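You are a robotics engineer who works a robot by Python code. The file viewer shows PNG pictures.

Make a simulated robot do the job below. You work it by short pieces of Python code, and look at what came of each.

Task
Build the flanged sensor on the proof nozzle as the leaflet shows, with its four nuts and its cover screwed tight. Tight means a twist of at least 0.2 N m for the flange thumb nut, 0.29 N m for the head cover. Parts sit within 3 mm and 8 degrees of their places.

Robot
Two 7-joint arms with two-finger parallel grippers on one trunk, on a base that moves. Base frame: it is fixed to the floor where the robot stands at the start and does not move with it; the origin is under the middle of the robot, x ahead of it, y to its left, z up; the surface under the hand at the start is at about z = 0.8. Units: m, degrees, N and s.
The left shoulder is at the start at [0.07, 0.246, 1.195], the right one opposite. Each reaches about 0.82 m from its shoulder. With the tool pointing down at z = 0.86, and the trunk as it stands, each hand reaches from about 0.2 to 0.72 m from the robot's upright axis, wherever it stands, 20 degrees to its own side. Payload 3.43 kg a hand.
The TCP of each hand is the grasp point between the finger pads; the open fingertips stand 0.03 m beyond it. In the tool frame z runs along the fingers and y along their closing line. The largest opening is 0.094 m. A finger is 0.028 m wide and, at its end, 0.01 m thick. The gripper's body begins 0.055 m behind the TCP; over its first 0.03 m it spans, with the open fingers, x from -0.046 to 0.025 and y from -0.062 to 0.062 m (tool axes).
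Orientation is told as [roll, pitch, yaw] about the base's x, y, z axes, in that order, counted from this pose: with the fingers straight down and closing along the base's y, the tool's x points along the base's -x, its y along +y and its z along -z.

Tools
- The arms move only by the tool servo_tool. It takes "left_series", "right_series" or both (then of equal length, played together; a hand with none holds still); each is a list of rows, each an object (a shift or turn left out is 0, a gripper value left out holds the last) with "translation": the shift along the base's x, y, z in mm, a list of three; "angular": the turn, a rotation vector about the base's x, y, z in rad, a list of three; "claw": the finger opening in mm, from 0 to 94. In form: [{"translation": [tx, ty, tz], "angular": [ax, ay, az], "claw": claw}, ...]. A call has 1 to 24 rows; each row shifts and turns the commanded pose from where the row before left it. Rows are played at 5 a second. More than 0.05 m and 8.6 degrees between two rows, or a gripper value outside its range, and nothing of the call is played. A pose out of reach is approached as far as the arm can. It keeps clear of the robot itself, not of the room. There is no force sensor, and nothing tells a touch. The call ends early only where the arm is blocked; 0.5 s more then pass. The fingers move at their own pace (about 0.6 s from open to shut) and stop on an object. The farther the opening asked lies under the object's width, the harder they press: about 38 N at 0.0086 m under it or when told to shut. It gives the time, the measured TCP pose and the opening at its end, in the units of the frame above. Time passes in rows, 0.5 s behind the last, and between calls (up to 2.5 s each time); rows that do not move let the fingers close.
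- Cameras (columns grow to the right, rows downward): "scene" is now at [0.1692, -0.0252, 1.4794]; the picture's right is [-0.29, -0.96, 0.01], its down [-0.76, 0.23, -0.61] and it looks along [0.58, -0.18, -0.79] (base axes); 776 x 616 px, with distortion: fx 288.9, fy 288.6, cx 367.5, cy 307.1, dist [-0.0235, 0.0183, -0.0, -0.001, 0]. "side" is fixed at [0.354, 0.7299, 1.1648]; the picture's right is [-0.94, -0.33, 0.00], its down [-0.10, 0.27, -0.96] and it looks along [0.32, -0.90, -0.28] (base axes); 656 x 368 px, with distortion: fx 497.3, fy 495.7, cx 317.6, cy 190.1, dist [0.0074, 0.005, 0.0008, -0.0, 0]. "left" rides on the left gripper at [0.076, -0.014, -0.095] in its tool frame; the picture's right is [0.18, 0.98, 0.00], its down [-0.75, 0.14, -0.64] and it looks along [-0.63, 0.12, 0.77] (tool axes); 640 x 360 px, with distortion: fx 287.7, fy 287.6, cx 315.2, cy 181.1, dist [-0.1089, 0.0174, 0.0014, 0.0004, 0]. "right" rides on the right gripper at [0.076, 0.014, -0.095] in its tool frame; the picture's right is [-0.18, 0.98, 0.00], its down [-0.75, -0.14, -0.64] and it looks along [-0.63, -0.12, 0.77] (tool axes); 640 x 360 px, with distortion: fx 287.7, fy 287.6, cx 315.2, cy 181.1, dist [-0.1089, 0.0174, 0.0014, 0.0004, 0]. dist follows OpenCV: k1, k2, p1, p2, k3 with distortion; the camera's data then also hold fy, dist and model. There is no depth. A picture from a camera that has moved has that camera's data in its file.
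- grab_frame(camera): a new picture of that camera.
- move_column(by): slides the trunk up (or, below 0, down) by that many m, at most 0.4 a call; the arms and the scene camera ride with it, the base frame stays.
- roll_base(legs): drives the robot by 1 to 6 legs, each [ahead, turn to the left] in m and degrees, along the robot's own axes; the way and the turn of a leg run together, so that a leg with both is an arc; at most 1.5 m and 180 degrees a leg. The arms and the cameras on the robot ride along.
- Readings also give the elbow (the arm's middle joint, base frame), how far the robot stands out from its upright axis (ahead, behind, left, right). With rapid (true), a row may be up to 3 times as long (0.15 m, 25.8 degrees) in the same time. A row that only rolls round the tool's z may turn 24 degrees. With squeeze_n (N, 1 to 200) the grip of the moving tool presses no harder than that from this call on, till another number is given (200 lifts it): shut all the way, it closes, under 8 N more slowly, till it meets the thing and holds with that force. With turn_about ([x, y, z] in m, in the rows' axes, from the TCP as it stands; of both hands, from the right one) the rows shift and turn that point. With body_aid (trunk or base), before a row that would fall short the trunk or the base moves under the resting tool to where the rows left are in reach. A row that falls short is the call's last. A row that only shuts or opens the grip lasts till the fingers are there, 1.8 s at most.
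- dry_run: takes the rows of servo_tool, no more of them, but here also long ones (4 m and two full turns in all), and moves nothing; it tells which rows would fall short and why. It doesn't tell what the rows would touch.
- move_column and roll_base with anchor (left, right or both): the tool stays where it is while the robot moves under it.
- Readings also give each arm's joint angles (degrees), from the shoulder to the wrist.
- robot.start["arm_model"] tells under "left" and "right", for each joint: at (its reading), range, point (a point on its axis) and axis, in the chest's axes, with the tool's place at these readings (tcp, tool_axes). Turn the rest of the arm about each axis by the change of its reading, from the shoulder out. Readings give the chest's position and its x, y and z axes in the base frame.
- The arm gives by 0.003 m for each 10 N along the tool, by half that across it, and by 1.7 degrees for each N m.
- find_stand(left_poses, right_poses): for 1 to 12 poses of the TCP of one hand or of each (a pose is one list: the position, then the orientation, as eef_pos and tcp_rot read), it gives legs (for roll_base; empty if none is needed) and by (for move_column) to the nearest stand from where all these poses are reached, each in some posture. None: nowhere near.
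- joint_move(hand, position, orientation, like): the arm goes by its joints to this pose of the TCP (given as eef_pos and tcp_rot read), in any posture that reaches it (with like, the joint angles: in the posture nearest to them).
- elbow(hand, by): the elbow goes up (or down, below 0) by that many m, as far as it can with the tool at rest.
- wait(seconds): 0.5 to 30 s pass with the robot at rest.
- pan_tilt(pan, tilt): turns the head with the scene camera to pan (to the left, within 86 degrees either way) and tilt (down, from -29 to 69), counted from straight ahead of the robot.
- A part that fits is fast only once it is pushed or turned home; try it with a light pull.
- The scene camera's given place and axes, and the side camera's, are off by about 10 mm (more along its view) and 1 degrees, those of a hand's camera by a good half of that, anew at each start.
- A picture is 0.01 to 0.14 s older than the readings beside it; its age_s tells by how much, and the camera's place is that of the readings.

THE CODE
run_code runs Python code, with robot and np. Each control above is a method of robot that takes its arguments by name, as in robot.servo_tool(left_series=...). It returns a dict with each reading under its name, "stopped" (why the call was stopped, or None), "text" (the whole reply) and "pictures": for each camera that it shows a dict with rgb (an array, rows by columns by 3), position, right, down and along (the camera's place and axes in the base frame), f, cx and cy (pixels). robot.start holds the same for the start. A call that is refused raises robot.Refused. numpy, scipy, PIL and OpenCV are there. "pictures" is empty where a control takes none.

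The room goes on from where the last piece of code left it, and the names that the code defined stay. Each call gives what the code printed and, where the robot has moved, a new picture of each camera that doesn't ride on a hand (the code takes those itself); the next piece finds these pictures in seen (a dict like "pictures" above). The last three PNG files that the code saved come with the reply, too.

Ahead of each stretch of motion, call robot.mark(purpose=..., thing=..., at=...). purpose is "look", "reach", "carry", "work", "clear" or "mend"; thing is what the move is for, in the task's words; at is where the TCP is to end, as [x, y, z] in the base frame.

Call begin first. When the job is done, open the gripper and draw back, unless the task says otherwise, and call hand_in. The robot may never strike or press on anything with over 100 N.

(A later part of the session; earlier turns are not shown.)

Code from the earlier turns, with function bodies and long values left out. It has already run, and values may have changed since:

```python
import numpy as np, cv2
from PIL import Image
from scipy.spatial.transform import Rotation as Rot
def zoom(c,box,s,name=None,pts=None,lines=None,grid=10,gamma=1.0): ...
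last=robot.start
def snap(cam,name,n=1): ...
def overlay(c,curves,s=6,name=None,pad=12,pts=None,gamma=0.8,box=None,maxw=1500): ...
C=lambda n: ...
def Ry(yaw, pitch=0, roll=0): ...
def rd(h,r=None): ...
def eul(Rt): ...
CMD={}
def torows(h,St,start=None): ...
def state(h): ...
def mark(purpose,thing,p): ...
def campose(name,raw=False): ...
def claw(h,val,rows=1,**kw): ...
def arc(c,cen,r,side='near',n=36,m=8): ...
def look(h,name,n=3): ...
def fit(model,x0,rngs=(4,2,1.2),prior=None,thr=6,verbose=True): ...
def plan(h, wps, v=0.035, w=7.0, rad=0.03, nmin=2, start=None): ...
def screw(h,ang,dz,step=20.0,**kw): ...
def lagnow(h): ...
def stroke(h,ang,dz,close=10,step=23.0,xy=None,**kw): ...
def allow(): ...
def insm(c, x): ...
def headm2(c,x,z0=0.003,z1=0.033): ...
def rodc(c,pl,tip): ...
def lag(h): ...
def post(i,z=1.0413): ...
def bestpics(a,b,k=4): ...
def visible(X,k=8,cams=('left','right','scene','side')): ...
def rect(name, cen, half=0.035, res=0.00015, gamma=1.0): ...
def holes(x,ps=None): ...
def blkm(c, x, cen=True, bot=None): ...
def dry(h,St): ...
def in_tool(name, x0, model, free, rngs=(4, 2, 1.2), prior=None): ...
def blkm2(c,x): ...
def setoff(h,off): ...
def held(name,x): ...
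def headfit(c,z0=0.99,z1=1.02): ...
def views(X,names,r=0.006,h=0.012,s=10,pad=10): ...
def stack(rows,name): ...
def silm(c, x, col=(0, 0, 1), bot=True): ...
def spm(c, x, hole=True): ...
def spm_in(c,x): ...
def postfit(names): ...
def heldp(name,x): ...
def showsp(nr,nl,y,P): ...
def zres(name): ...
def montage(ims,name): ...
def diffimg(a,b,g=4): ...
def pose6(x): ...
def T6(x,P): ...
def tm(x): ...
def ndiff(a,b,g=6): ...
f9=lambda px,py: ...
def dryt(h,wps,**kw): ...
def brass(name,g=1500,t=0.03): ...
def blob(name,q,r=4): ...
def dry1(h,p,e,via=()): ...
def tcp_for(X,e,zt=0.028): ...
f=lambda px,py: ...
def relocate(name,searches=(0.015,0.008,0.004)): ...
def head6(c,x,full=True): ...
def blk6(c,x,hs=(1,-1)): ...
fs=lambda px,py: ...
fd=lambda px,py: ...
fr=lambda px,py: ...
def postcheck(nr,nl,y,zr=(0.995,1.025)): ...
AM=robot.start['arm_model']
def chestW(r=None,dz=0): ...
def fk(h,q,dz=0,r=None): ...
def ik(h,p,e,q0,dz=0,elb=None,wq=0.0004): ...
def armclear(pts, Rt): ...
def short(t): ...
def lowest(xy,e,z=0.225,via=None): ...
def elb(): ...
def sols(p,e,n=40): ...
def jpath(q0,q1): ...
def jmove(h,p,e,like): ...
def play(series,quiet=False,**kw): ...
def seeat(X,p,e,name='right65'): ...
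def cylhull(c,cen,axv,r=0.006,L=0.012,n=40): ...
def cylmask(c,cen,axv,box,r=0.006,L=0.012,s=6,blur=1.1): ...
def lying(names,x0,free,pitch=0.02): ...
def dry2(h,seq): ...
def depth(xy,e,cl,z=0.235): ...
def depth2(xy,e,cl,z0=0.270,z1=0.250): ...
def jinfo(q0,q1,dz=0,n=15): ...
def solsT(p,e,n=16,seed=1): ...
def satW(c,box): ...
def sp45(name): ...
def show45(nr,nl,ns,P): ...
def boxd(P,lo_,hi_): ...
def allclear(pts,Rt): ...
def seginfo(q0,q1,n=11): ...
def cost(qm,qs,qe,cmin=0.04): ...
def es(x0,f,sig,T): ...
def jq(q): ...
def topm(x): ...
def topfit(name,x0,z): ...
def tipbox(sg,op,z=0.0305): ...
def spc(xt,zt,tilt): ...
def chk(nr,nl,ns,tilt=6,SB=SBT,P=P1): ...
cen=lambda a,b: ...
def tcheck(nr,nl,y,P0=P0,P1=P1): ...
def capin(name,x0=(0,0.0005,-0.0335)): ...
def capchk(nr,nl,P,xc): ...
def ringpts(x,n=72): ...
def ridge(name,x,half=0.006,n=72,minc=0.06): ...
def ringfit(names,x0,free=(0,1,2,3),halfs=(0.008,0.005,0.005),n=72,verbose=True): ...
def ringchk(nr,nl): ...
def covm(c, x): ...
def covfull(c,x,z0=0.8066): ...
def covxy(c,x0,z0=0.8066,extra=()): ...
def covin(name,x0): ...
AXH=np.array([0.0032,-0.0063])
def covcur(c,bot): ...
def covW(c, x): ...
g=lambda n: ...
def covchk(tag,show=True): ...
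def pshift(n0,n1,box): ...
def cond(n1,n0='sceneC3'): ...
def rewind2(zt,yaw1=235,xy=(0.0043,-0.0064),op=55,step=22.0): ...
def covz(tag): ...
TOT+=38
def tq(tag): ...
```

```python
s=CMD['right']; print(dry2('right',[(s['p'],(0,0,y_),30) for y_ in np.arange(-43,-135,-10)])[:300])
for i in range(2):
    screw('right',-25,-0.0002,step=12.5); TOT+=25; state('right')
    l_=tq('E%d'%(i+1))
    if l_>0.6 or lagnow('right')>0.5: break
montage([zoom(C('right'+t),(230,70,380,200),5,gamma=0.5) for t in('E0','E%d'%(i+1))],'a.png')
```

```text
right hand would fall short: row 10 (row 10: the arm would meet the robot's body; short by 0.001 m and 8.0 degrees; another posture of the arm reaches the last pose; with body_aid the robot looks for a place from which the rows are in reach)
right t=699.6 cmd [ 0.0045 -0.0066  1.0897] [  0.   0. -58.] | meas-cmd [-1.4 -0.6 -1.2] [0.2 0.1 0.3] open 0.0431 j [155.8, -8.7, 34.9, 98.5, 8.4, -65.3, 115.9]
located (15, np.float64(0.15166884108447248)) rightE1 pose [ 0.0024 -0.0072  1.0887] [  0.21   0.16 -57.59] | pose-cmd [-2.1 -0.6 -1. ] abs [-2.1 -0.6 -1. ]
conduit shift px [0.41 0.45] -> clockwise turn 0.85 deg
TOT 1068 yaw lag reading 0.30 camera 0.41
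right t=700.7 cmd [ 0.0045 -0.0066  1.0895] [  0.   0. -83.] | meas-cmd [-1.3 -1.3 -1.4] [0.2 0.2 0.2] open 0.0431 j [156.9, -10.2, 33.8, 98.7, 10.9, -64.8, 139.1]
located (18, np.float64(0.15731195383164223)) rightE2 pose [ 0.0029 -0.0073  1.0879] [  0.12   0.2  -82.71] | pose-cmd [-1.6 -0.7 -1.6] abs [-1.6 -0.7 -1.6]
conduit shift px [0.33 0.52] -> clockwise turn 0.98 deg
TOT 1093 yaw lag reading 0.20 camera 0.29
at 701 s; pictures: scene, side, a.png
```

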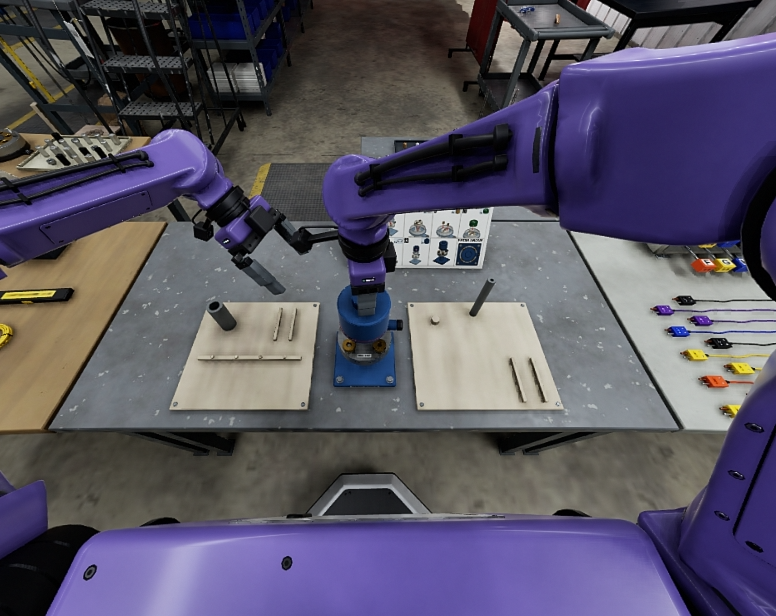

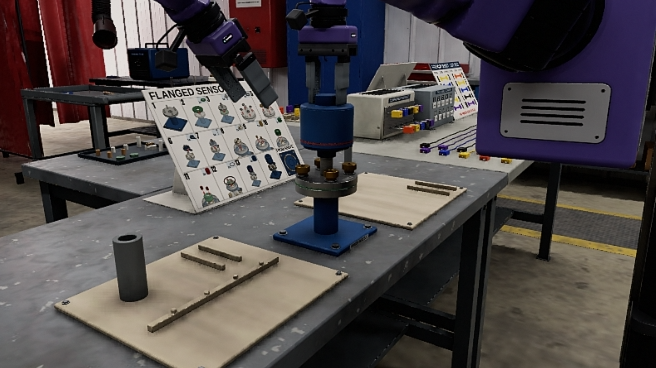

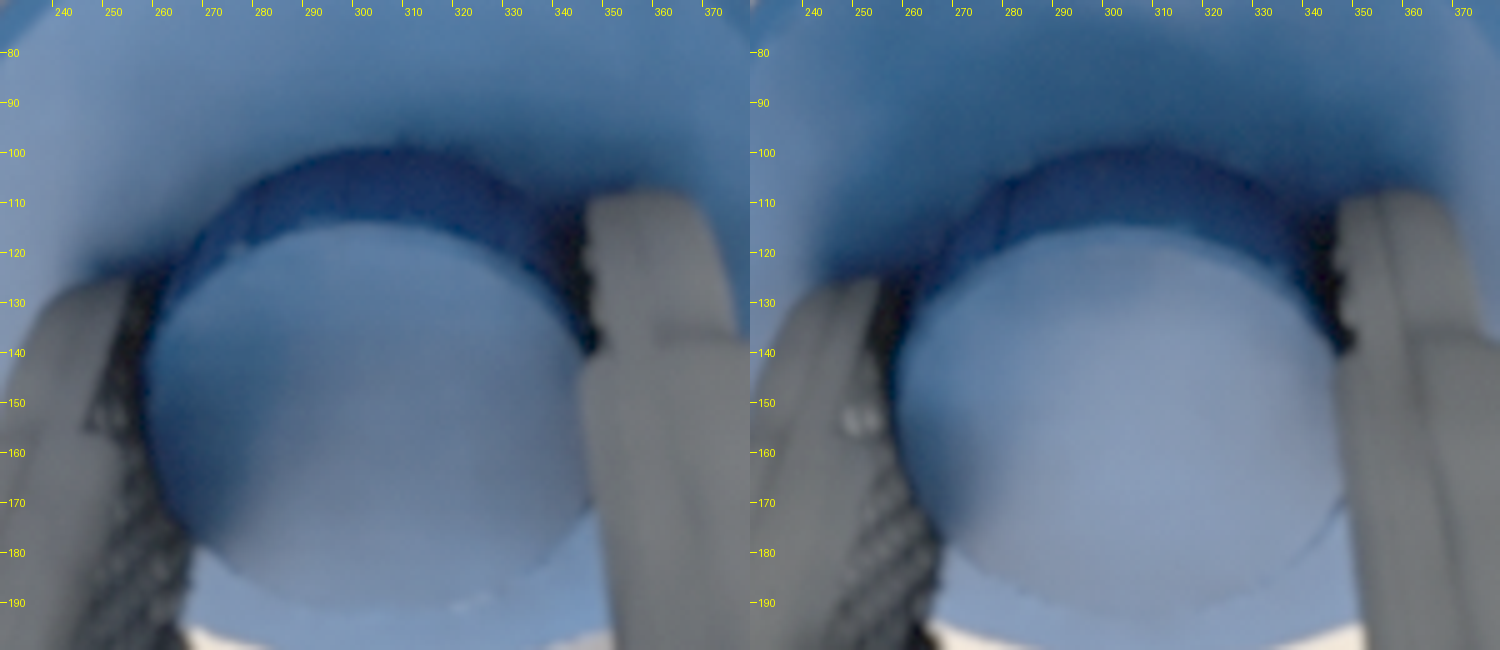

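```python
covz('E3')
ims=[zoom(C('left'+t),(262,84,310,118),9,gamma=0.8,grid=0).rotate(180) for t in('C3','C7','C8','C9','D9','E3')]
stack([ims[:3],ims[3:]],'b.png')
for t in('C3','C4','C5','C6','C7','C8','C9','D9','E3'):
    cl=C('left'+t); z0=campose('right'+t)[0][2]-0.0947
    print(t,fit(lambda y:[(cl,arc(cl,[0.0028,AXH[1],y[0]],0.0473,'far',n=40),{})],[z0+0.0615],rngs=(2,1.2,1),verbose=False).round(4),round(z0,4))
```

```text
located (18, np.float64(0.1655503910861513)) rightE3 pose [ 0.0029 -0.0073  1.0879] [  0.12   0.21 -82.72] | pose-cmd [-1.6 -0.7 -1.6] abs [-1.6 -0.7 -1.6]
located (31, np.float64(0.14544038738556544)) leftE3 pose [0.0675 0.1412 1.0984] [  -0.28  -35.23 -109.26] | pose-cmd [ 0.4  1.6 -1.6] abs [-1.2  2.  -1.4]
TOT 1093 cover u,z [0.0028 0.9941] top [1.0552] tcp z-0.0947 0.9932
conduit shift px [0.33 0.52] -> clockwise turn 0.98 deg
C3 [1.0643] 1.0021
C4 [1.0637] 1.002
C5 [1.0623] 1.0001
C6 [1.0623] 0.9997
C7 [1.0606] 0.9982
C8 [1.0582] 0.9968
C9 [1.0572] 0.9956
D9 [1.0562] 0.9946
E3 [1.0552] 0.9932
at 701 s; pictures: a.png, b.png
```

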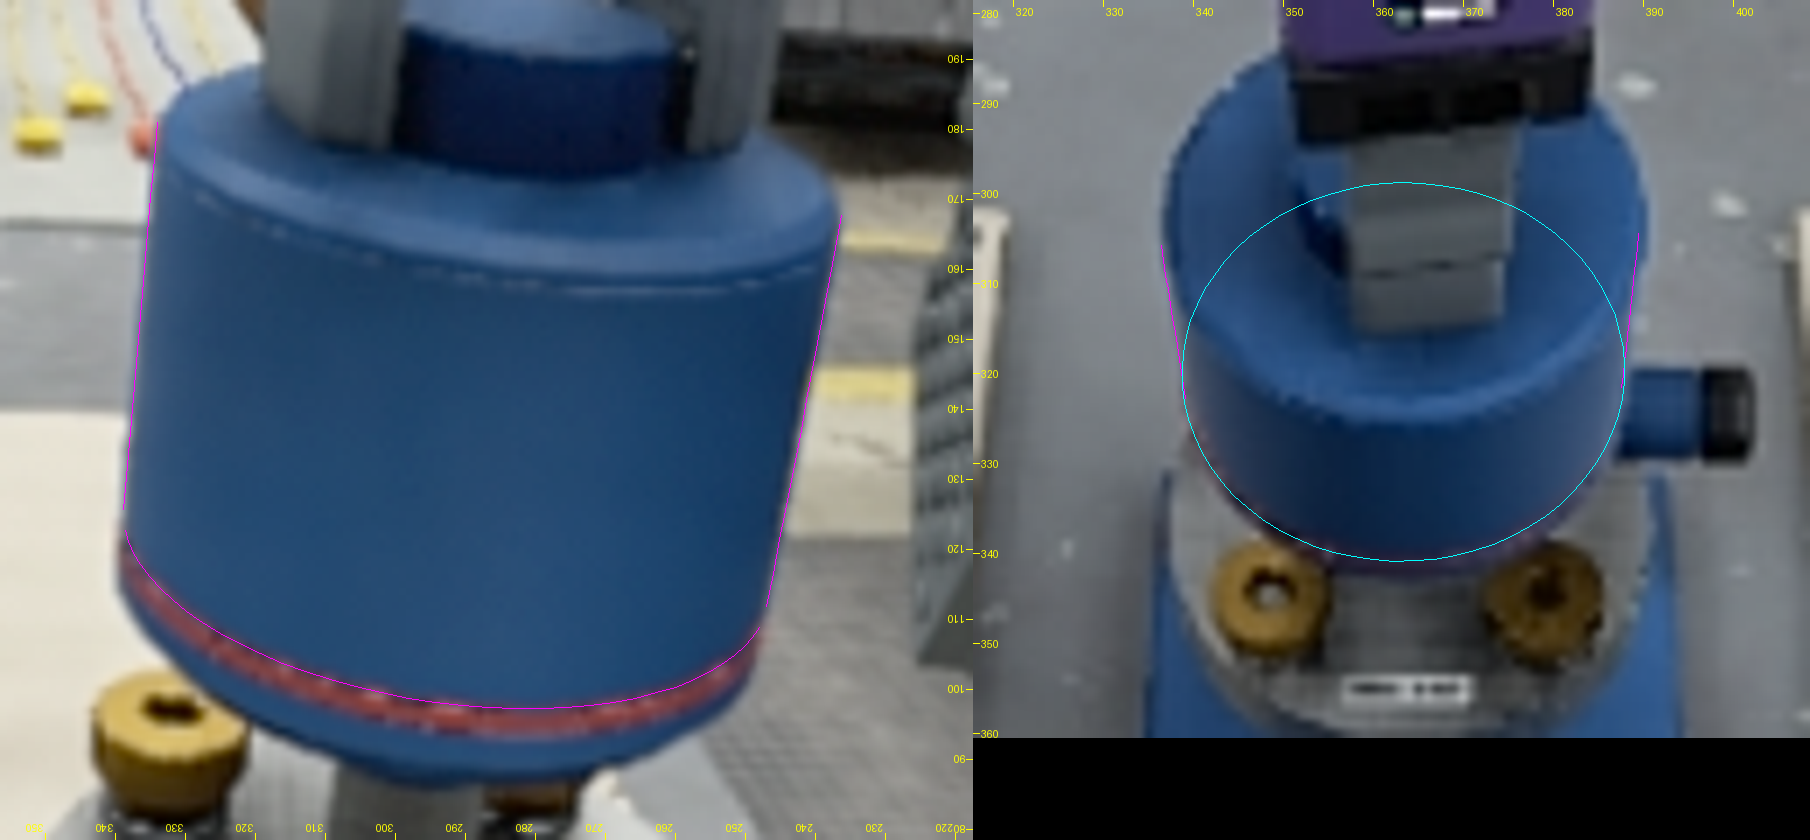

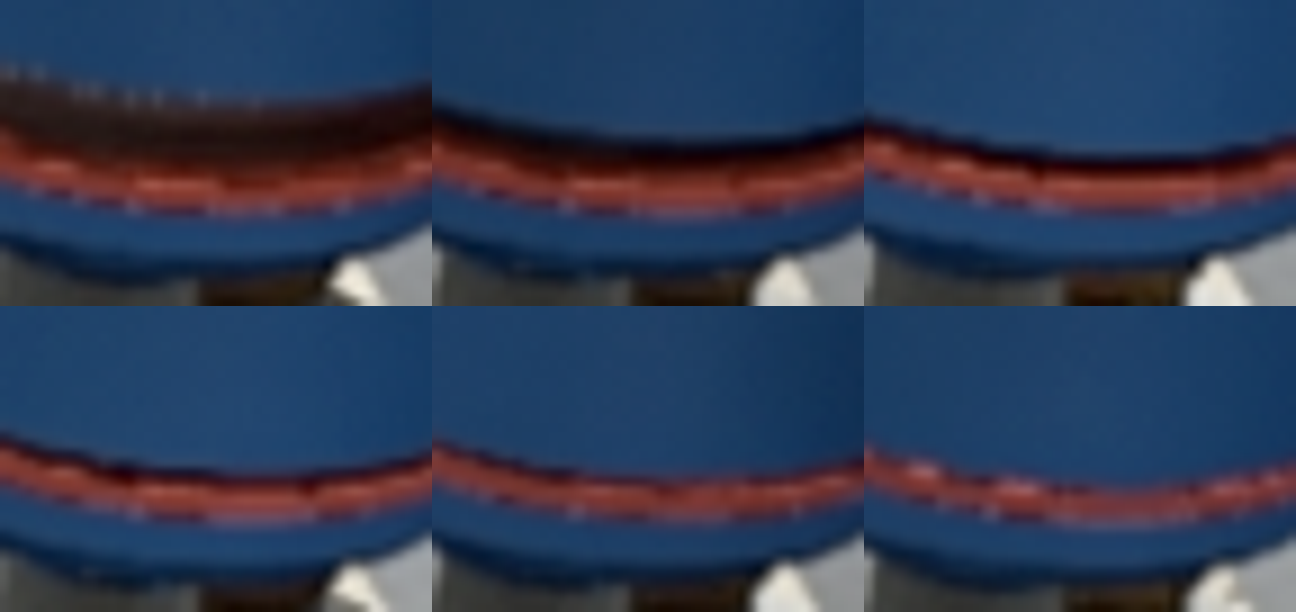

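```python
screw('right',-20,-0.0003,step=7.0); TOT+=20; state('right')
l_=tq('E4')
montage([zoom(C('right'+t),(230,70,380,200),5,gamma=0.5) for t in('E3','E4')],'a.png')
```

```text
right t=702.0 cmd [ 0.0045 -0.0066  1.0892] [   0.    0. -103.] | meas-cmd [-1.  -1.2 -1.2] [-0.2  0.   0.3] open 0.0431 j [159.3, -14.3, 30.7, 98.5, 18.1, -64.7, 153.5]
located (21, np.float64(0.14242307422226222)) rightE4 pose [ 0.0033 -0.0071  1.0878] [  -0.09    0.2  -102.27] | pose-cmd [-1.2 -0.5 -1.4] abs [-1.2 -0.5 -1.4]
conduit shift px [-0.58  6.78] -> clockwise turn 12.76 deg
TOT 1113 yaw lag reading 0.30 camera 0.73
at 702 s; pictures: scene, side, a.png
```

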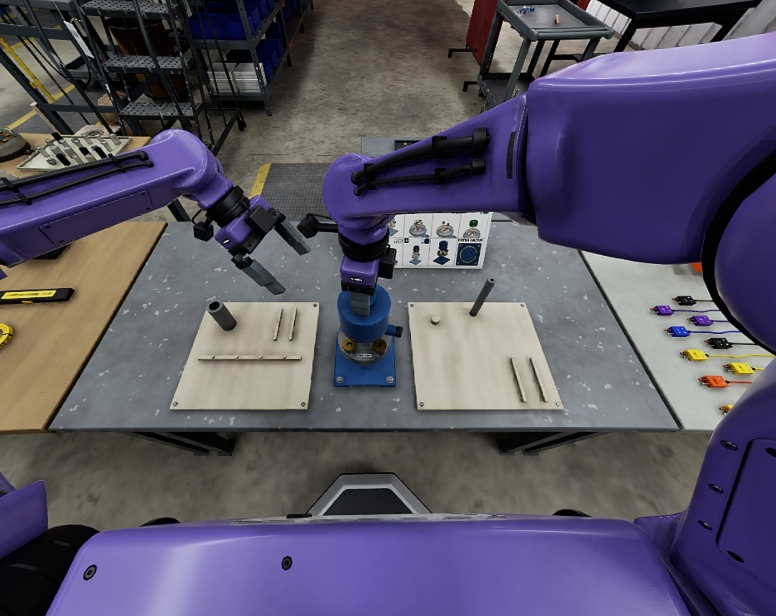

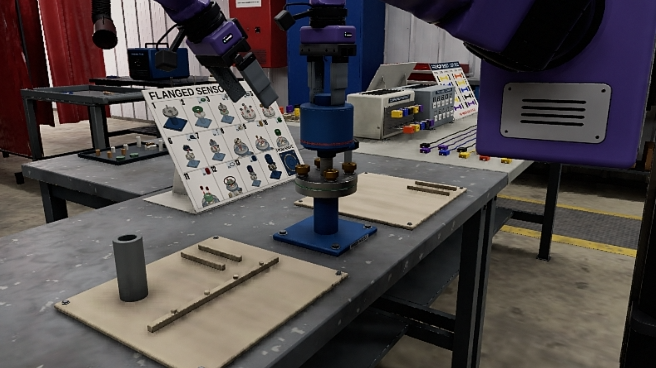

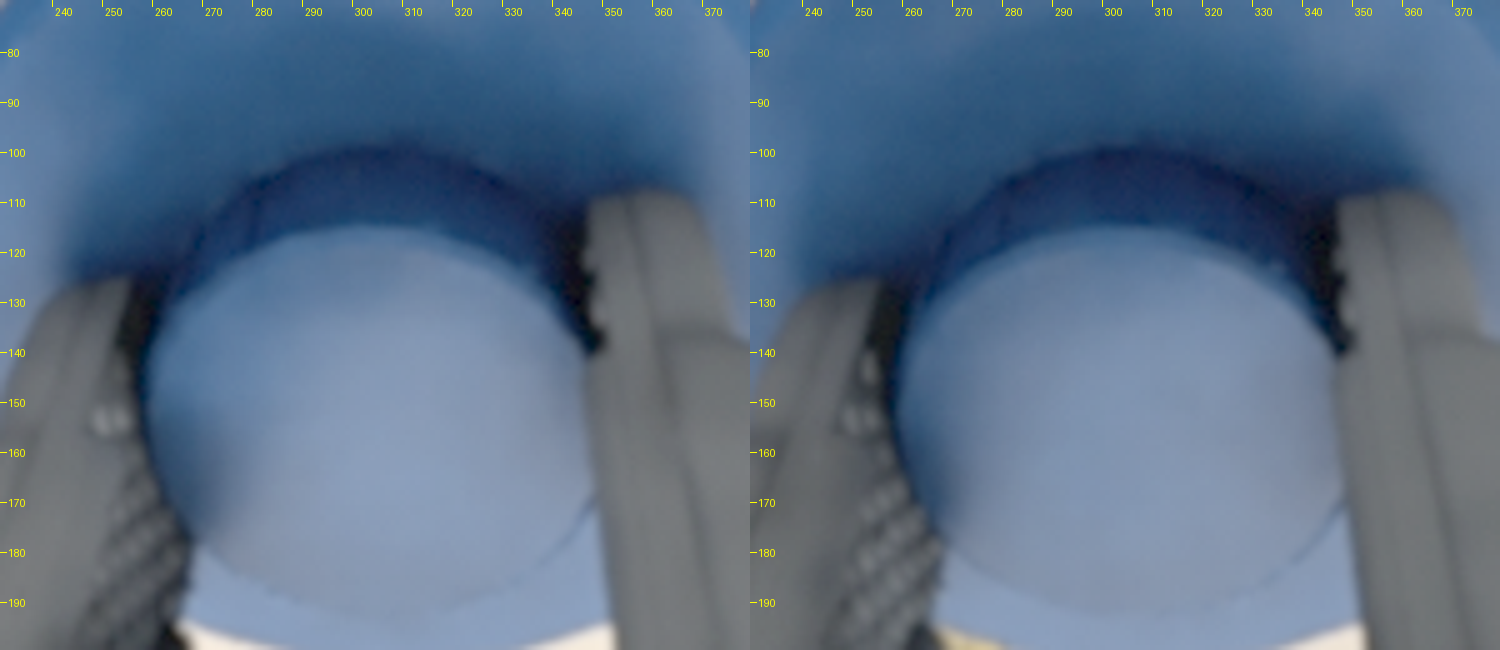

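```python
G0=np.array([0.001,-0.076,0.977]); print(visible(G0,14))
snap('scene','sceneE5',10)
ims=[rect(n,G0+[0,0.01,0],0.04,0.00018,0.6) for n in ('sceneC3','sceneE5','rightC5','rightD9','rightE0','scene19')]
stack([ims[:3],ims[3:]],'a.png')
```

```text
[(0.31, 'left59d', [244.0, 102.0]), (0.31, 'left59e', [243.0, 102.0]), (0.31, 'left60', [243.0, 102.0]), (0.32, 'left59a', [263.0, 87.0]), (0.32, 'left59c', [245.0, 100.0]), (0.32, 'left61', [226.0, 117.0]), (0.32, 'left62', [228.0, 118.0]), (0.33, 'left59b', [245.0, 95.0]), (0.33, 'left8', [214.0, 231.0]), (0.34, 'left32', [413.0, 92.0]), (0.34, 'left33', [413.0, 92.0]), (0.34, 'left43', [443.0, 131.0]), (0.35, 'left42', [444.0, 130.0]), (0.35, 'left58', [271.0, 77.0])]
at 702 s; pictures: a.png
```

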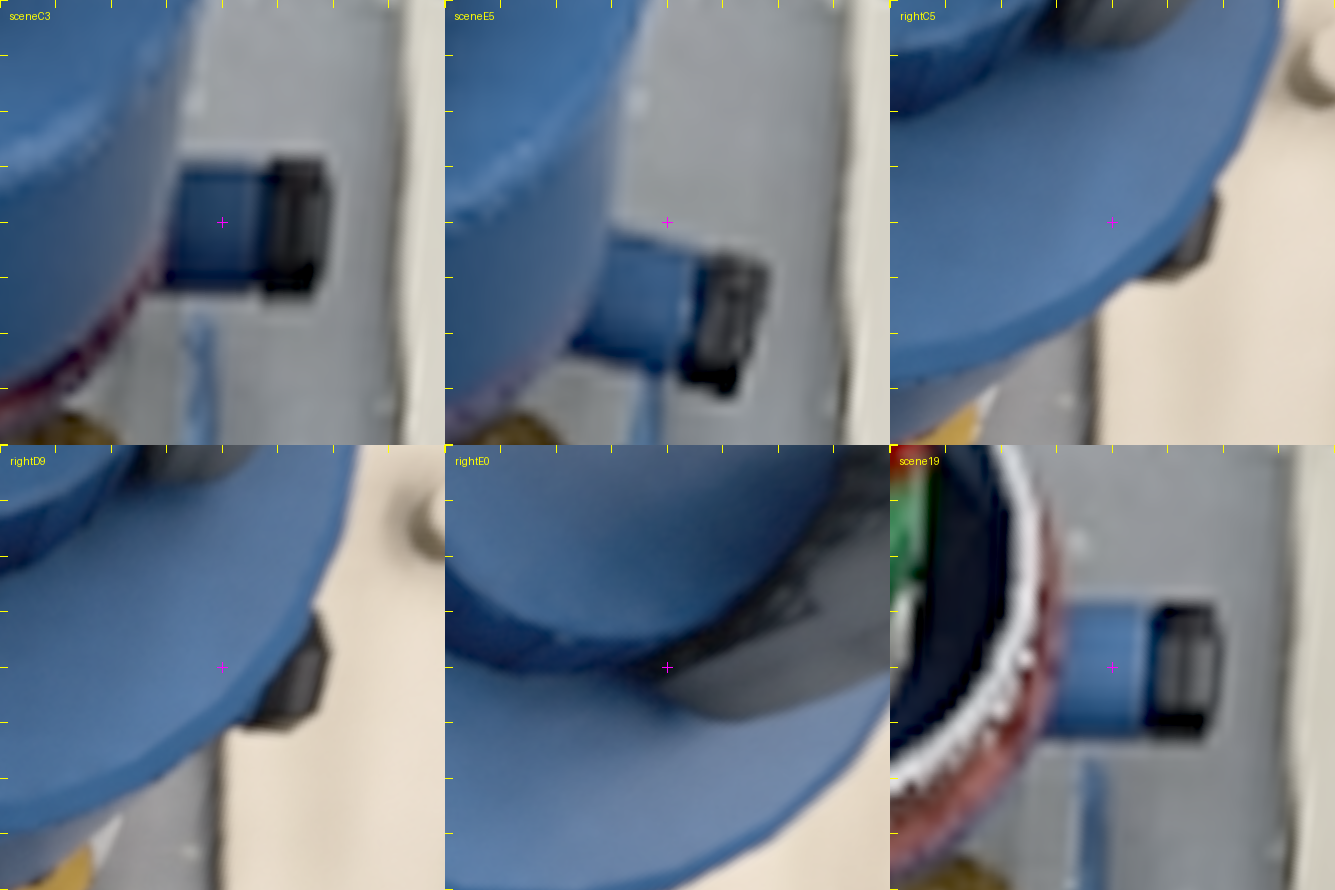

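```python
def conm(c,x,r0=0.055,r1=0.066):  # yaw, z, radius
    ax=np.array([np.sin(x[0]),-np.cos(x[0]),0]); A=np.r_[AXH,x[1]]+np.outer(np.linspace(r0,r1,8),ax); v=A.mean(0)-np.array(c['position']); n=np.cross(ax,v); n/=np.linalg.norm(n)
    return [(c,A+s*x[2]*n,{}) for s in(1,-1)]
def concur(x):
    ax=np.array([np.sin(x[0]),-np.cos(x[0]),0]); o=[]
    for r,rr in((0.055,x[2]),(0.068,0.011),(0.078,0.011)):
        H=cylhull(None,np.r_[AXH,x[1]]+ax*r,ax,rr,0,24); o.append(np.vstack([H[:24],H[:1]]))
    return o
nm=['right82','right81','scene19']
xk=fit(lambda x:sum([conm(C(n),x) for n in nm],[]),[np.radians(-1.8),0.977,0.010],rngs=(4,2,1)); print(np.degrees(xk[0]),xk[1:])
xk2=fit(lambda x:conm(C('sceneE5'),[x[0],xk[1],xk[2]]),[np.radians(-14)],rngs=(3,2,1)); print('now',np.degrees(xk2))
montage([overlay(C(n),concur(xk),7,pad=15,gamma=0.6) for n in nm]+[overlay(C('sceneE5'),concur([xk2[0],xk[1],xk[2]]),7,pad=15,gamma=0.6)],'a.png')
loL,hiL=np.array(AM['left']['range']).T; qL0=np.array(last['left_joint angles']); print(AM['left']['range'],fk('left',qL0)[0].round(3),rd('left'))
for e_ in((0,75,165),(0,-75,-15),(0,60,165),(0,75,150),(0,-75,-30),(0,-60,-30),(90,0,-105),(-90,0,75)):
    Rt=Ry(e_[2],e_[1],e_[0]); p_=np.array([-0.03,-0.072,0.977])-Rt[:,2]*0.03; out=[]
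    for seed in (qL0,[60,40,40,110,0,-60,0],[60,40,0,120,60,60,0],[90,60,60,110,-60,-60,100],[30,30,-30,120,60,60,-100]):
        q,pts,ep,er=ik('left',p_,e_,np.array(seed,float))
        if ep<0.003 and er<1.5: out.append((int(np.abs(q-qL0).max()),int(np.minimum(q-loL,hiL-q).min()),q.round().astype(int).tolist(),pts[3].round(2).tolist(),pts[5].round(2).tolist()))
    print(e_,Rt[:,2].round(2),Rt[:,0].round(2),sorted(out)[:2])
```

```text
fit n [0, 0, 7, 7, 8, 8] med|r| 0.19
-1.0687645943595787 [0.9739 0.0106]
fit n [8, 8] med|r| 0.14
now [-15.399]
[[-66.0, 170.0], [-23.0, 147.0], [-147.0, 147.0], [2.0, 144.0], [-164.0, 164.0], [-164.0, 164.0], [-172.0, 172.0]] [[-0.398  0.168  1.195]
 [-0.398  0.237  1.195]
 [-0.346  0.301  1.224]
 [-0.203  0.432  1.288]
 [-0.102  0.387  1.287]
 [ 0.074  0.244  1.264]
 [ 0.065  0.214  1.218]
 [ 0.041  0.141  1.108]] (array([0.0674, 0.1422, 1.0985]), array([  -0.2,  -35.3, -109.3]))
(0, 75, 165) [ 0.93 -0.25 -0.26] [ 0.25 -0.07  0.97] [(112, 18, [109, -5, 50, 125, -124, -115, -4], [-0.12, 0.19, 1.27], [-0.24, -0.02, 1.03]), (147, 18, [-14, -1, 128, 125, -68, 60, 20], [-0.45, 0.21, 0.91], [-0.24, -0.02, 1.03])]
(0, -75, -15) [ 0.93 -0.25 -0.26] [-0.25  0.07 -0.97] [(188, 1, [128, -22, 45, 125, 1, 101, -53], [-0.18, 0.11, 1.34], [-0.24, -0.02, 1.03]), (188, 1, [128, -22, 45, 125, 1, 101, -53], [-0.18, 0.11, 1.34], [-0.24, -0.02, 1.03])]
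(0, 60, 165) [ 0.84 -0.22 -0.5 ] [ 0.48 -0.13  0.87] [(108, 17, [110, 5, 59, 126, -120, -98, -25], [-0.12, 0.24, 1.28], [-0.21, -0.02, 1.09]), (182, 17, [113, 3, 57, 126, 3, 95, 100], [-0.12, 0.23, 1.29], [-0.21, -0.02, 1.09])]
(0, 75, 150) [ 0.84 -0.48 -0.26] [ 0.22 -0.13  0.97] [(140, 11, [109, 7, 46, 130, -152, -96, -18], [-0.12, 0.25, 1.27], [-0.21, 0.03, 1.03]), (159, 13, [28, 30, 106, 130, -46, 72, 42], [-0.27, 0.36, 0.97], [-0.21, 0.03, 1.03])]
(0, -75, -30) [ 0.84 -0.48 -0.26] [-0.22  0.13 -0.97] [(180, 4, [131, -18, 37, 130, -16, 93, -45], [-0.18, 0.13, 1.35], [-0.21, 0.03, 1.03]), (180, 7, [128, -15, 38, 130, -18, 94, -49], [-0.17, 0.14, 1.35], [-0.21, 0.03, 1.03])]
(0, -60, -30) [ 0.75 -0.43 -0.5 ] [-0.43  0.25 -0.87] [(150, 10, [140, -13, 42, 131, 4, 64, -41], [-0.2, 0.16, 1.4], [-0.19, 0.02, 1.09]), (153, 12, [135, -7, 43, 131, 3, 66, -49], [-0.18, 0.18, 1.38], [-0.19, 0.02, 1.09])]
(90, 0, -105) [ 0.97 -0.26 -0.  ] [0.26 0.97 0.  ] [(141, 11, [81, 8, 55, 119, -153, -131, 74], [-0.11, 0.25, 1.13], [-0.24, -0.02, 0.98]), (144, 24, [8, 18, 111, 119, 133, -70, 1], [-0.35, 0.3, 0.92], [-0.24, -0.02, 0.98])]
(-90, 0, 75) [ 0.97 -0.26 -0.  ] [-0.26 -0.97  0.  ] [(154, 24, [6, 17, 113, 119, -85, 68, -37], [-0.35, 0.29, 0.91], [-0.24, -0.01, 0.98]), (167, 24, [19, 21, 103, 119, -84, 80, -36], [-0.3, 0.31, 0.93], [-0.24, -0.01, 0.98])]
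at 702 s; pictures: a.png
```

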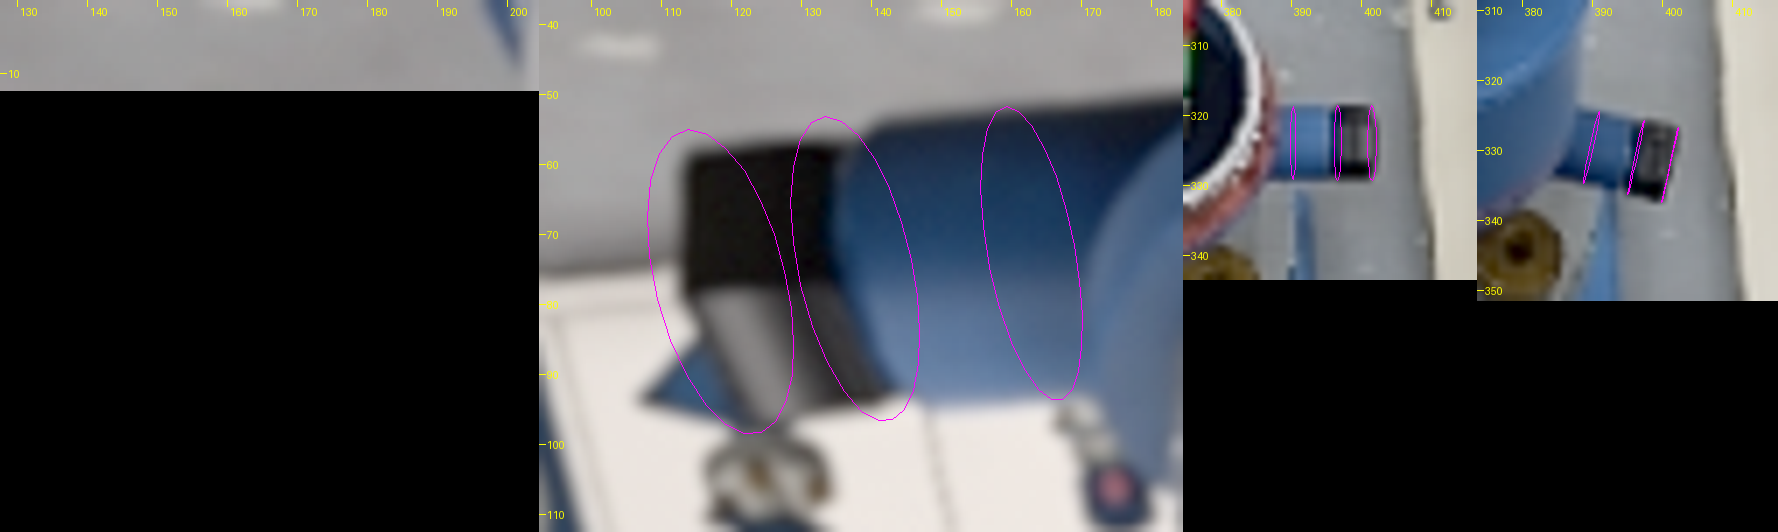

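```python
ZK=0.974
def pusher(th,gap,az,rc=0.070,pit=75):
    t_=np.radians(th); a=np.array([np.sin(t_),-np.cos(t_)]); t=np.array([np.cos(t_),np.sin(t_)]); e=(0,pit,-180+az)
    tip=np.r_[AXH+rc*a-(0.0106+gap)*t,ZK+0.0027]; return tip-0.0305*Ry(e[2],e[1],e[0])[:,2],e
def handpts(p,e,op):
    Rt=Ry(e[2],e[1],e[0]); g=lambda xs,ys,zs:np.array(np.meshgrid(xs,ys,zs)).reshape(3,-1).T; h=op/2000
    P=np.vstack([g([-0.014,0,0.014],[-h-0.01,h+0.01],np.linspace(0.0305,0.004,4)),g([-0.014,0,0.014],[-h-0.0153,h+0.0153],np.linspace(0.004,-0.055,6)),g(np.linspace(-0.046,0.025,4),np.linspace(-0.062,0.062,7),[-0.055,-0.085]),g(np.linspace(-0.06,0.045,4),np.linspace(-0.05,0.05,4),[-0.1,-0.14,-0.18]),g([0.06,0.1],[-0.035,0.01],[-0.075,-0.12])])
    return p+P@Rt.T
def clr(P):
    r=np.hypot(P[:,0]-AXH[0],P[:,1]-AXH[1]); z=P[:,2]
    cyl=lambda R,z0,z1:np.hypot(np.maximum(r-R,0),np.maximum(np.maximum(z0-z,z-z1),0)).min()
    return np.round([cyl(0.049,0.96,1.058),cyl(0.06,0.90,0.952),cyl(0.04,1.05,1.14),cyl(0.075,1.14,1.3),np.linalg.norm(P-[0.02,0.075,1.185],axis=1).min()-0.035],3)
pp,ee=pusher(-15.4,0.014,-15); print(pp,ee)
wpsL=[dict(p=[-0.02,0.21,1.10],e=(0,-10,-135),claw=50,rad=0.05),dict(p=[-0.135,0.13,1.06],e=(0,35,-185),claw=10,rad=0.05),dict(p=[-0.115,-0.02,1.005],e=(0,70,-200),claw=0,rad=0.03),dict(p=pp,e=ee,v=0.012)]
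St=plan('left',wpsL,v=0.03); print(len(St))
for k in St[::2]: print(k.round(3),clr(handpts(k[:3],k[3:6],k[6])))
p2,e2=pusher(1,0,-8); print('end',p2,clr(handpts(p2,e2,0)))
print(dryt('left',wpsL+[dict(p=p2,e=e2,v=0.01)],v=0.03))
```

```text
[-0.0676 -0.0596  0.9846] (0, 75, -195)
28
[   0.064    0.142    1.1      0.     -34.028 -110.972   92.29 ] [0.096 0.154 0.102 0.078 0.038]
[   0.037    0.164    1.1      0.     -26.506 -118.494   79.05 ] [0.093 0.15  0.099 0.074 0.036]
[   0.004    0.188    1.1      0.     -16.828 -128.234   62.497] [0.105 0.154 0.101 0.063 0.023]
[  -0.025    0.195    1.096    0.      -7.36  -138.177   49.561] [0.116 0.156 0.092 0.056 0.024]
[  -0.05     0.188    1.089    0.       1.937 -148.282   39.536] [0.118 0.153 0.092 0.057 0.037]
[  -0.074    0.172    1.081    0.      11.131 -158.479   31.217] [0.115 0.146 0.093 0.058 0.043]
[  -0.097    0.156    1.073    0.      20.325 -168.677   23.06 ] [0.112 0.141 0.093 0.058 0.063]
[  -0.118    0.135    1.064    0.      29.958 -178.455   15.315] [0.107 0.133 0.108 0.075 0.068]
[  -0.129    0.103    1.05     0.      40.75  -186.911    8.846] [0.089 0.115 0.099 0.069 0.09 ]
[  -0.125    0.052    1.031    0.      53.144 -192.776    4.816] [0.057 0.08  0.071 0.064 0.105]
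[  -0.117   -0.001    1.012    0.      65.528 -197.988    1.297] [0.036 0.05  0.059 0.068 0.129]
[  -0.1     -0.032    0.999    0.      71.442 -198.301    0.051] [0.024 0.031 0.058 0.06  0.137]
[  -0.083   -0.047    0.991    0.      73.418 -196.582    0.   ] [0.016 0.02  0.06  0.053 0.137]
[  -0.069   -0.058    0.985    0.      74.819 -195.181    0.   ] [0.014 0.014 0.062 0.051 0.139]
end [-0.0354 -0.0724  0.9846] [0.011 0.011 0.044 0.04  0.132]
left hand would fall short: row 10, 11, 12, 13, 14, 15, 16, 17, 18, 19 (row 10: joint 4 at its end (1 is at the shoulder); short by 0.014 m and 6.0 degrees; another posture of the arm reaches the last pose; with body_aid the robot looks for a place from which the rows are in reach)
at 702 s; pictures: scene, side
```

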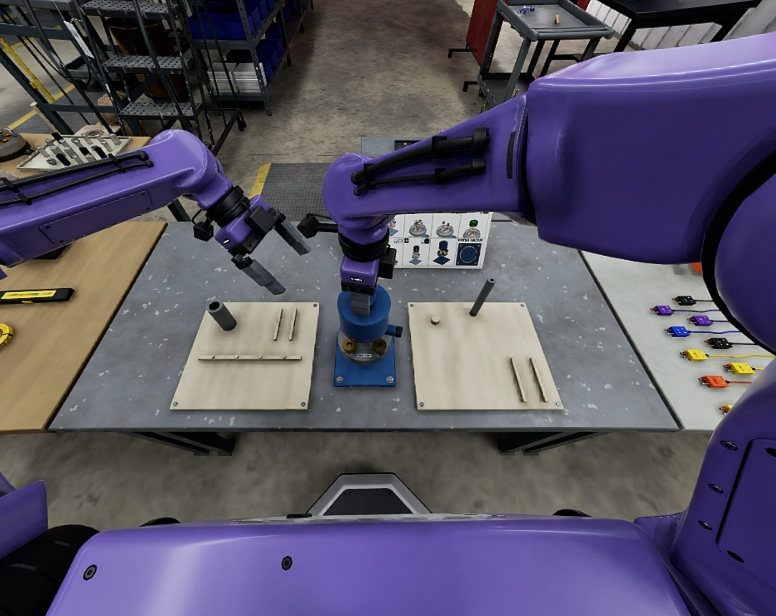

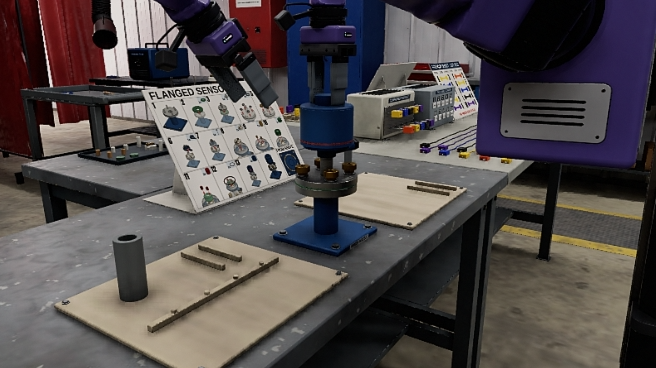

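```python
def pusher2(th,gap,az,rc=0.072,pit=75,spin=0):
    t_=np.radians(th); a=np.array([np.sin(t_),-np.cos(t_)]); t=np.array([np.cos(t_),np.sin(t_)])
    Rt=Ry(-90+az,0,pit)@Rot.from_euler('z',spin,degrees=True).as_matrix()
    tip=np.r_[AXH+rc*a-(0.0106+gap)*t,ZK+0.0106*np.cos(np.radians(pit))]; return tip-0.0305*Rt[:,2],eul(Rt)
for pit,spin in((75,0),(65,0),(70,25),(70,-25),(70,45)):
    pp,ee=pusher2(-15.4,0.014,-15,pit=pit,spin=spin); p2,e2=pusher2(1,0,-8,pit=pit,spin=spin)
    wpsL=[dict(p=[-0.04,0.18,1.07],e=(5,-15,-108),claw=40,rad=0.05),dict(p=[-0.125,0.06,1.01],e=(25,0.3*ee[1],-105),claw=0,rad=0.05),dict(p=[-0.115,-0.035,0.995],e=ee*[0.85,0.9,1],claw=0,rad=0.03),dict(p=pp,e=ee,v=0.012)]
    St=plan('left',wpsL,v=0.03); cl_=np.array([clr(handpts(k[:3],k[3:6],k[6])) for k in St]).min(0)
    q=qL0.copy(); qs=[]
    for k in St: q,pts,ep,er=ik('left',k[:3]+[-0.02,0,0.005],k[3:6],q); qs.append(q)
    qs=np.array(qs)
    print(pit,spin,ee.round(),Ry(ee[2],ee[1],ee[0])[:,0].round(2),'clear',cl_,clr(handpts(p2,e2,0)),'q',q.round(),'j4max',qs[:,3].max().round(),pts[3].round(2))
    print('   ',dryt('left',wpsL+[dict(p=p2,e=e2,v=0.01)],v=0.03)[:200])
```

```text
75 0 [  75.    0. -105.] [0.26 0.97 0.  ] clear [0.013 0.016 0.052 0.026 0.023] [0.01  0.015 0.041 0.08  0.16 ] q [ 128.  -22.   48.  129. -111. -109.  103.] j4max 143.0 [-0.18  0.11  1.34]
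    left hand would fall short: row 9, 10, 11, 12, 13, 14, 15 (row 9: joint 4 at its end (1 is at the shoulder); short by 0.009 m and 2.0 degrees; another posture of the arm reaches the last pose; with bo
65 0 [  65.    0. -105.] [0.26 0.97 0.  ] clear [0.012 0.018 0.05  0.026 0.023] [0.01  0.017 0.03  0.059 0.147] q [ 127.  -11.   53.  131. -113.  -96.   86.] j4max 143.0 [-0.16  0.16  1.35]
    left hand would fall short: row 10, 11 (row 10: joint 4 at its end (1 is at the shoulder); short by 0.007 m and 2.0 degrees; the last pose is in reach with the trunk moved by -0.05 m; with body_aid th
70 25 [  68.   23. -114.] [0.37 0.84 0.4 ] clear [0.012 0.022 0.048 0.023 0.022] [0.007 0.019 0.042 0.069 0.13 ] q [ 134.  -21.   50.  130. -111.  -97.   72.] j4max 143.0 [-0.19  0.11  1.36]
    left hand would fall short: row 13, 14, 15 (row 13: the arm would meet the robot's body; short by 0.009 m and 4.0 degrees; another posture of the arm reaches the last pose; with body_aid the robot loo
70 -25 [ 68. -23. -96.] [ 0.09  0.91 -0.4 ] clear [0.011 0.015 0.053 0.029 0.024] [0.007 0.012 0.028 0.068 0.151] q [ 118.   -9.   52.  130. -115. -110.  115.] j4max 143.0 [-0.14  0.17  1.31]
    left hand would fall short: row 9, 10, 11, 12, 13, 14, 15, 16 (row 9: joint 4 at its end (1 is at the shoulder); short by 0.018 m and 4.0 degrees; the last pose is in reach with the trunk moved by 0.0
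70 45 [  63.   42. -124.] [0.42 0.62 0.66] clear [0.011 0.022 0.047 0.021 0.022] [0.007 0.018 0.032 0.053 0.12 ] q [ 135.  -22.   50.  130. -111.  -96.   53.] j4max 143.0 [-0.2   0.11  1.36]
    left hand would fall short: row 12, 13, 14, 15, 16, 17 (row 12: the arm would meet the robot's body; short by 0.006 m and 3.0 degrees; another posture of the arm reaches the last pose; with body_aid t
at 702 s; pictures: scene, side
```

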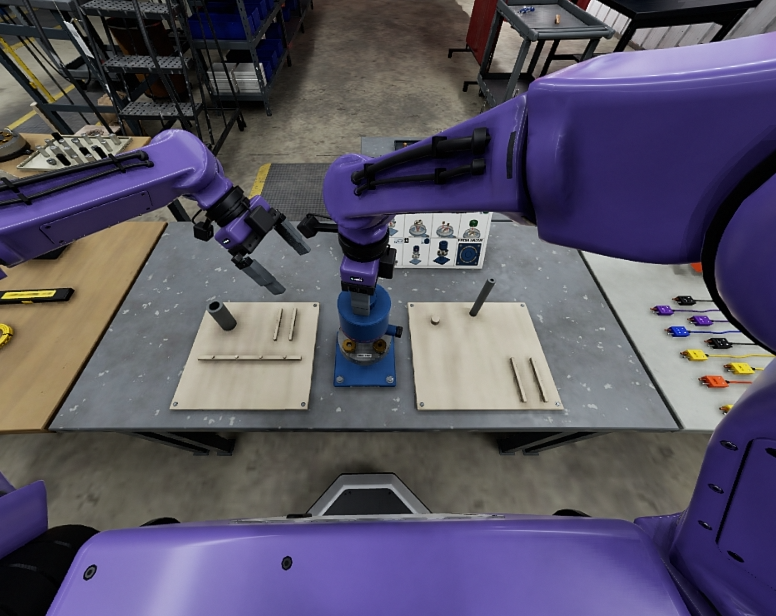

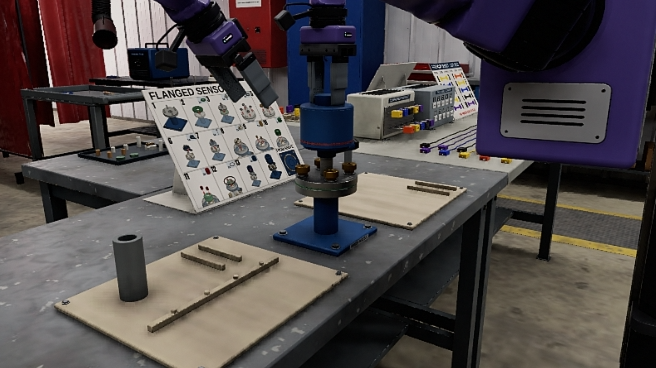

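```python
def conpose(th,back=0.0,pit=-45):
    t_=np.radians(th); a=np.array([np.sin(t_),-np.cos(t_)]); e=(0,pit,90+th); z=Ry(e[2],e[1],e[0])[:,2]
    return np.r_[AXH+0.0645*a,0.968]-(0.0305+back)*z,e
def handptsR(p,e,op):
    P=handpts(p,e,op); Rt=Ry(e[2],e[1],e[0]); L=(P-p)@Rt; L[:,1]*=-1; return p+L@Rt.T
def clr2(P):
    r=np.hypot(P[:,0]-AXH[0],P[:,1]-AXH[1]); z=P[:,2]
    cyl=lambda R,z0,z1:np.hypot(np.maximum(r-R,0),np.maximum(np.maximum(z0-z,z-z1),0)).min()
    return np.round([cyl(0.049,0.96,1.056),cyl(0.022,1.05,1.074),cyl(0.06,0.90,0.952)],3)
ph,eh=conpose(-15.4,0.032); OFR=np.array([0.0012,0.0008,0.0003])
sR=dict(CMD['right'],claw=55.0)
wpsR=[dict(p=[0.0045,-0.0075,1.128],yaw=-80,v=0.014,rad=0.012),dict(p=[-0.025,-0.125,1.115],e=(0,-15,30),claw=45,rad=0.05),dict(p=ph+[-0.003,-0.012,0.02],e=(0,-43,72),claw=40,rad=0.02),dict(p=ph+OFR,e=eh,v=0.012)]
SR_=plan('right',wpsR,v=0.03,w=8.0,start=sR)
wpsL=[dict(p=[0.03,0.06,1.135],e=(0,-12,-110),claw=65,rad=0.04),dict(p=[0.003,-0.008,1.132],e=(0,0,-110),claw=58,rad=0.012),dict(p=[0.003,-0.008,1.112],v=0.01)]
SL_=plan('left',wpsL,v=0.022); sl=CMD['left']; nd=len(SR_)-len(SL_); SL_=np.vstack([np.tile(np.r_[sl['p'],sl['e'],sl['claw']],(nd,1)),SL_]); print(len(SR_),nd)
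from scipy.spatial.distance import cdist
for a,b in list(zip(SR_,SL_))[::2]:
    PR=handptsR(a[:3],a[3:6],a[6]); PL=handpts(b[:3],b[3:6],b[6]); print(a.round(3),clr2(PR),clr2(PL),'hands %.3f'%cdist(PR,PL).min())
pg,eg=conpose(-15.4); pg2,eg2=conpose(1); print(pg,clr2(handptsR(pg,eg,36)),clr2(handptsR(pg2,eg2,22)),cdist(handptsR(pg2,eg2,22),handpts(np.array([0.003,-0.006,1.089]),(0,0,-130),44)).min())
print(dryt('right',wpsR+[dict(p=pg,e=eg),dict(p=pg2,e=eg2)]))
idx=np.linspace(0,len(SR_)-1,20).round().astype(int)
print(robot.dry_run(right_series=torows('right',SR_[idx]),left_series=torows('left',SL_[idx]))['text'][:400])
```

```text
27 15
[   0.004   -0.007    1.092    0.       0.    -101.417   55.   ] [0.005 0.014 0.109] [0.093 0.117 0.152] hands 0.050
[  0.004  -0.007   1.113   0.      0.    -89.161  55.   ] [0.026 0.016 0.13 ] [0.093 0.117 0.152] hands 0.051
[  0.003  -0.015   1.127   0.     -0.943 -73.385  54.371] [0.04  0.025 0.144] [0.093 0.117 0.152] hands 0.066
[ -0.001  -0.031   1.125   0.     -3.04  -57.709  52.974] [0.038 0.02  0.142] [0.093 0.117 0.152] hands 0.090
[ -0.006  -0.048   1.124   0.     -5.177 -42.038  51.549] [0.036 0.018 0.14 ] [0.093 0.117 0.152] hands 0.127
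[ -0.01   -0.065   1.122   0.     -7.314 -26.367  50.124] [0.034 0.016 0.138] [0.093 0.117 0.152] hands 0.147
[ -0.014  -0.081   1.12    0.     -9.501 -10.703  48.698] [0.031 0.026 0.135] [0.093 0.117 0.152] hands 0.163
[ -0.018  -0.097   1.116   0.    -12.223   4.874  47.25 ] [0.032 0.037 0.131] [0.093 0.117 0.152] hands 0.175
[ -0.022  -0.11    1.108   0.    -15.888  20.255  45.768] [0.032 0.046 0.126] [0.082 0.103 0.149] hands 0.172
[ -0.025  -0.12    1.096   0.    -20.938  35.234  44.247] [0.033 0.056 0.118] [0.06  0.074 0.147] hands 0.145
[ -0.027  -0.124   1.077   0.    -27.989  49.363  42.691] [0.036 0.063 0.103] [0.05  0.049 0.149] hands 0.124
[ -0.028  -0.123   1.051   0.    -36.707  62.559  41.125] [0.04  0.069 0.084] [0.046 0.034 0.15 ] hands 0.108
[ -0.026  -0.115   1.021   0.    -44.052  73.335  40.029] [0.037 0.076 0.058] [0.033 0.023 0.137] hands 0.097
[ -0.024  -0.11    1.012   0.    -45.     74.6    40.   ] [0.032 0.077 0.05 ] [0.026 0.018 0.13 ] hands 0.093
[-0.0197 -0.0893  0.9896] [0.012 0.07  0.019] [0.009 0.07  0.018] 0.05698203598392432
every row is in reach
every row is in reach
at 702 s; pictures: scene, side
```

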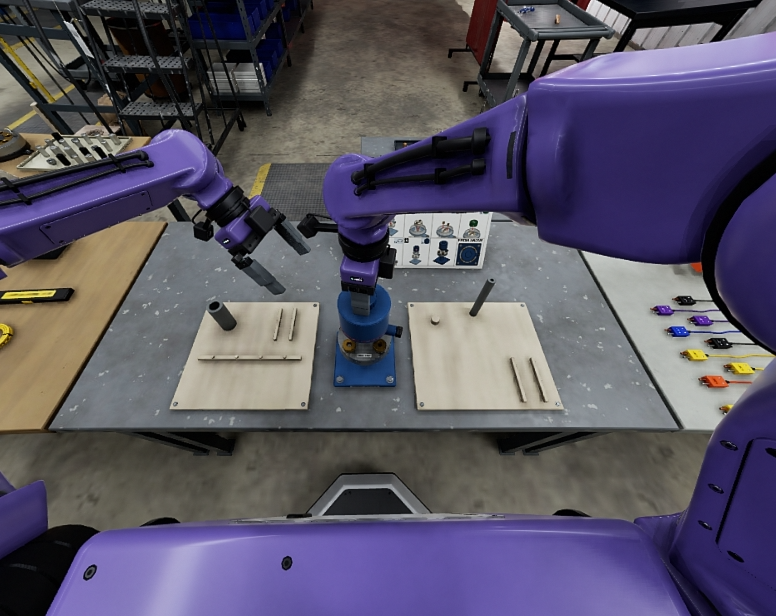

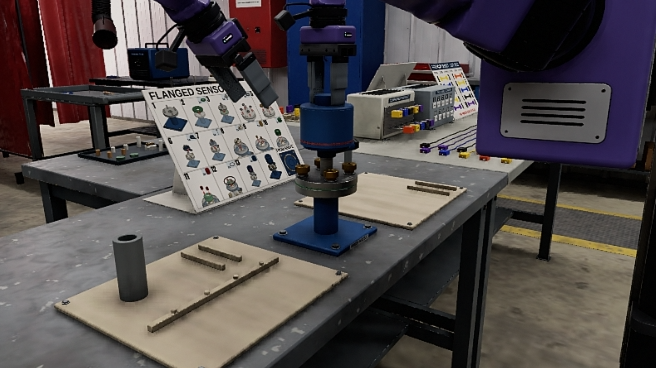

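```python
mark('mend','head',pg)
y0=campose('rightE4')[1][2]
claw('right',55,rows=2); look('right','rightF0',4); print('spring-back %.2f deg'%(y0-campose('rightF0')[1][2]))
snap('scene','sceneF0',6); print('gland',np.degrees(fit(lambda x:conm(C('sceneF0'),[x[0],xk[1],xk[2]]),[np.radians(-15)],rngs=(3,2,1),verbose=False)))
if abs(last['right_opening']-0.055)>0.0015: raise RuntimeError('opening')
wpsR=[dict(p=[0.0045,-0.0075,1.128],yaw=-78,v=0.016,rad=0.012),dict(p=[-0.025,-0.125,1.115],e=(0,-15,30),claw=45,rad=0.05),dict(p=ph+[-0.003,-0.012,0.02],e=(0,-43,72),claw=40,rad=0.02),dict(p=ph+OFR,e=eh,v=0.016)]
SR_=plan('right',wpsR,v=0.03,w=8.3)
SL_=plan('left',wpsL,v=0.022); sl=CMD['left']; nd=len(SR_)-len(SL_); SL_=np.vstack([np.tile(np.r_[sl['p'],sl['e'],sl['claw']],(nd,1)),SL_]); print(len(SR_),nd)
play({'right':SR_,'left':SL_})
look('right','rightF1',4); look('left','leftF1',4); snap('scene','sceneF1',6)
xq=[np.radians(-15.4),xk[1],xk[2]]
montage([Image.fromarray(C('rightF1')['rgb']),overlay(C('rightF1'),concur(xq),5,pad=40,gamma=0.6),overlay(C('sceneF1'),concur(xq),8,pad=25,gamma=0.6)],'a.png')
Image.fromarray(C('leftF1')['rgb']).save('b.png')
```

```text
right t=702.7 cmd [ 0.0045 -0.0066  1.0892] [   0.    0. -103.] | meas-cmd [-2.3 -1.6 -1.9] [ 0.   0.  -0.2] open 0.0549 j [159.3, -14.5, 30.5, 98.5, 18.3, -64.7, 153.8]
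located (22, np.float64(0.12469035663087466)) rightF0 pose [ 0.0028 -0.008   1.0875] [  -0.04    0.11 -103.06] | pose-cmd [-1.7 -1.4 -1.7] abs [-1.7 -1.4 -1.7]
spring-back 0.79 deg
gland [-15.5888]
26 14
right t=709.8 cmd [-0.0245 -0.1103  1.0125] [  0.  -45.   74.6] | meas-cmd [-1.8  1.  -1.8] [0.3 0.1 0.1] open 0.041 j [123.7, 63.6, 45.8, 131.6, -61.4, -31.5, -18.4]
left t=709.8 cmd [ 0.003 -0.008  1.112] [   0.    0. -110.] | meas-cmd [-0.3  0.3 -1. ] [ 0.1 -0.2  0.6] open 0.058 j [136.0, 12.8, 59.1, 97.6, -22.4, -84.4, -20.2]
located (22, np.float64(0.2411232271920173)) rightF1 pose [-0.0269 -0.1122  1.01  ] [  0.46 -44.94  74.64] | pose-cmd [-2.4 -1.9 -2.5] abs [-2.4 -1.9 -2.5]
located (24, np.float64(0.13013309295944914)) leftF1 pose [ 0.0029 -0.0079  1.1113] [   0.18   -0.11 -109.55] | pose-cmd [-0.1  0.1 -0.7] abs [-1.7  0.5 -0.5]
at 710 s; pictures: scene, side, a.png, b.png
```

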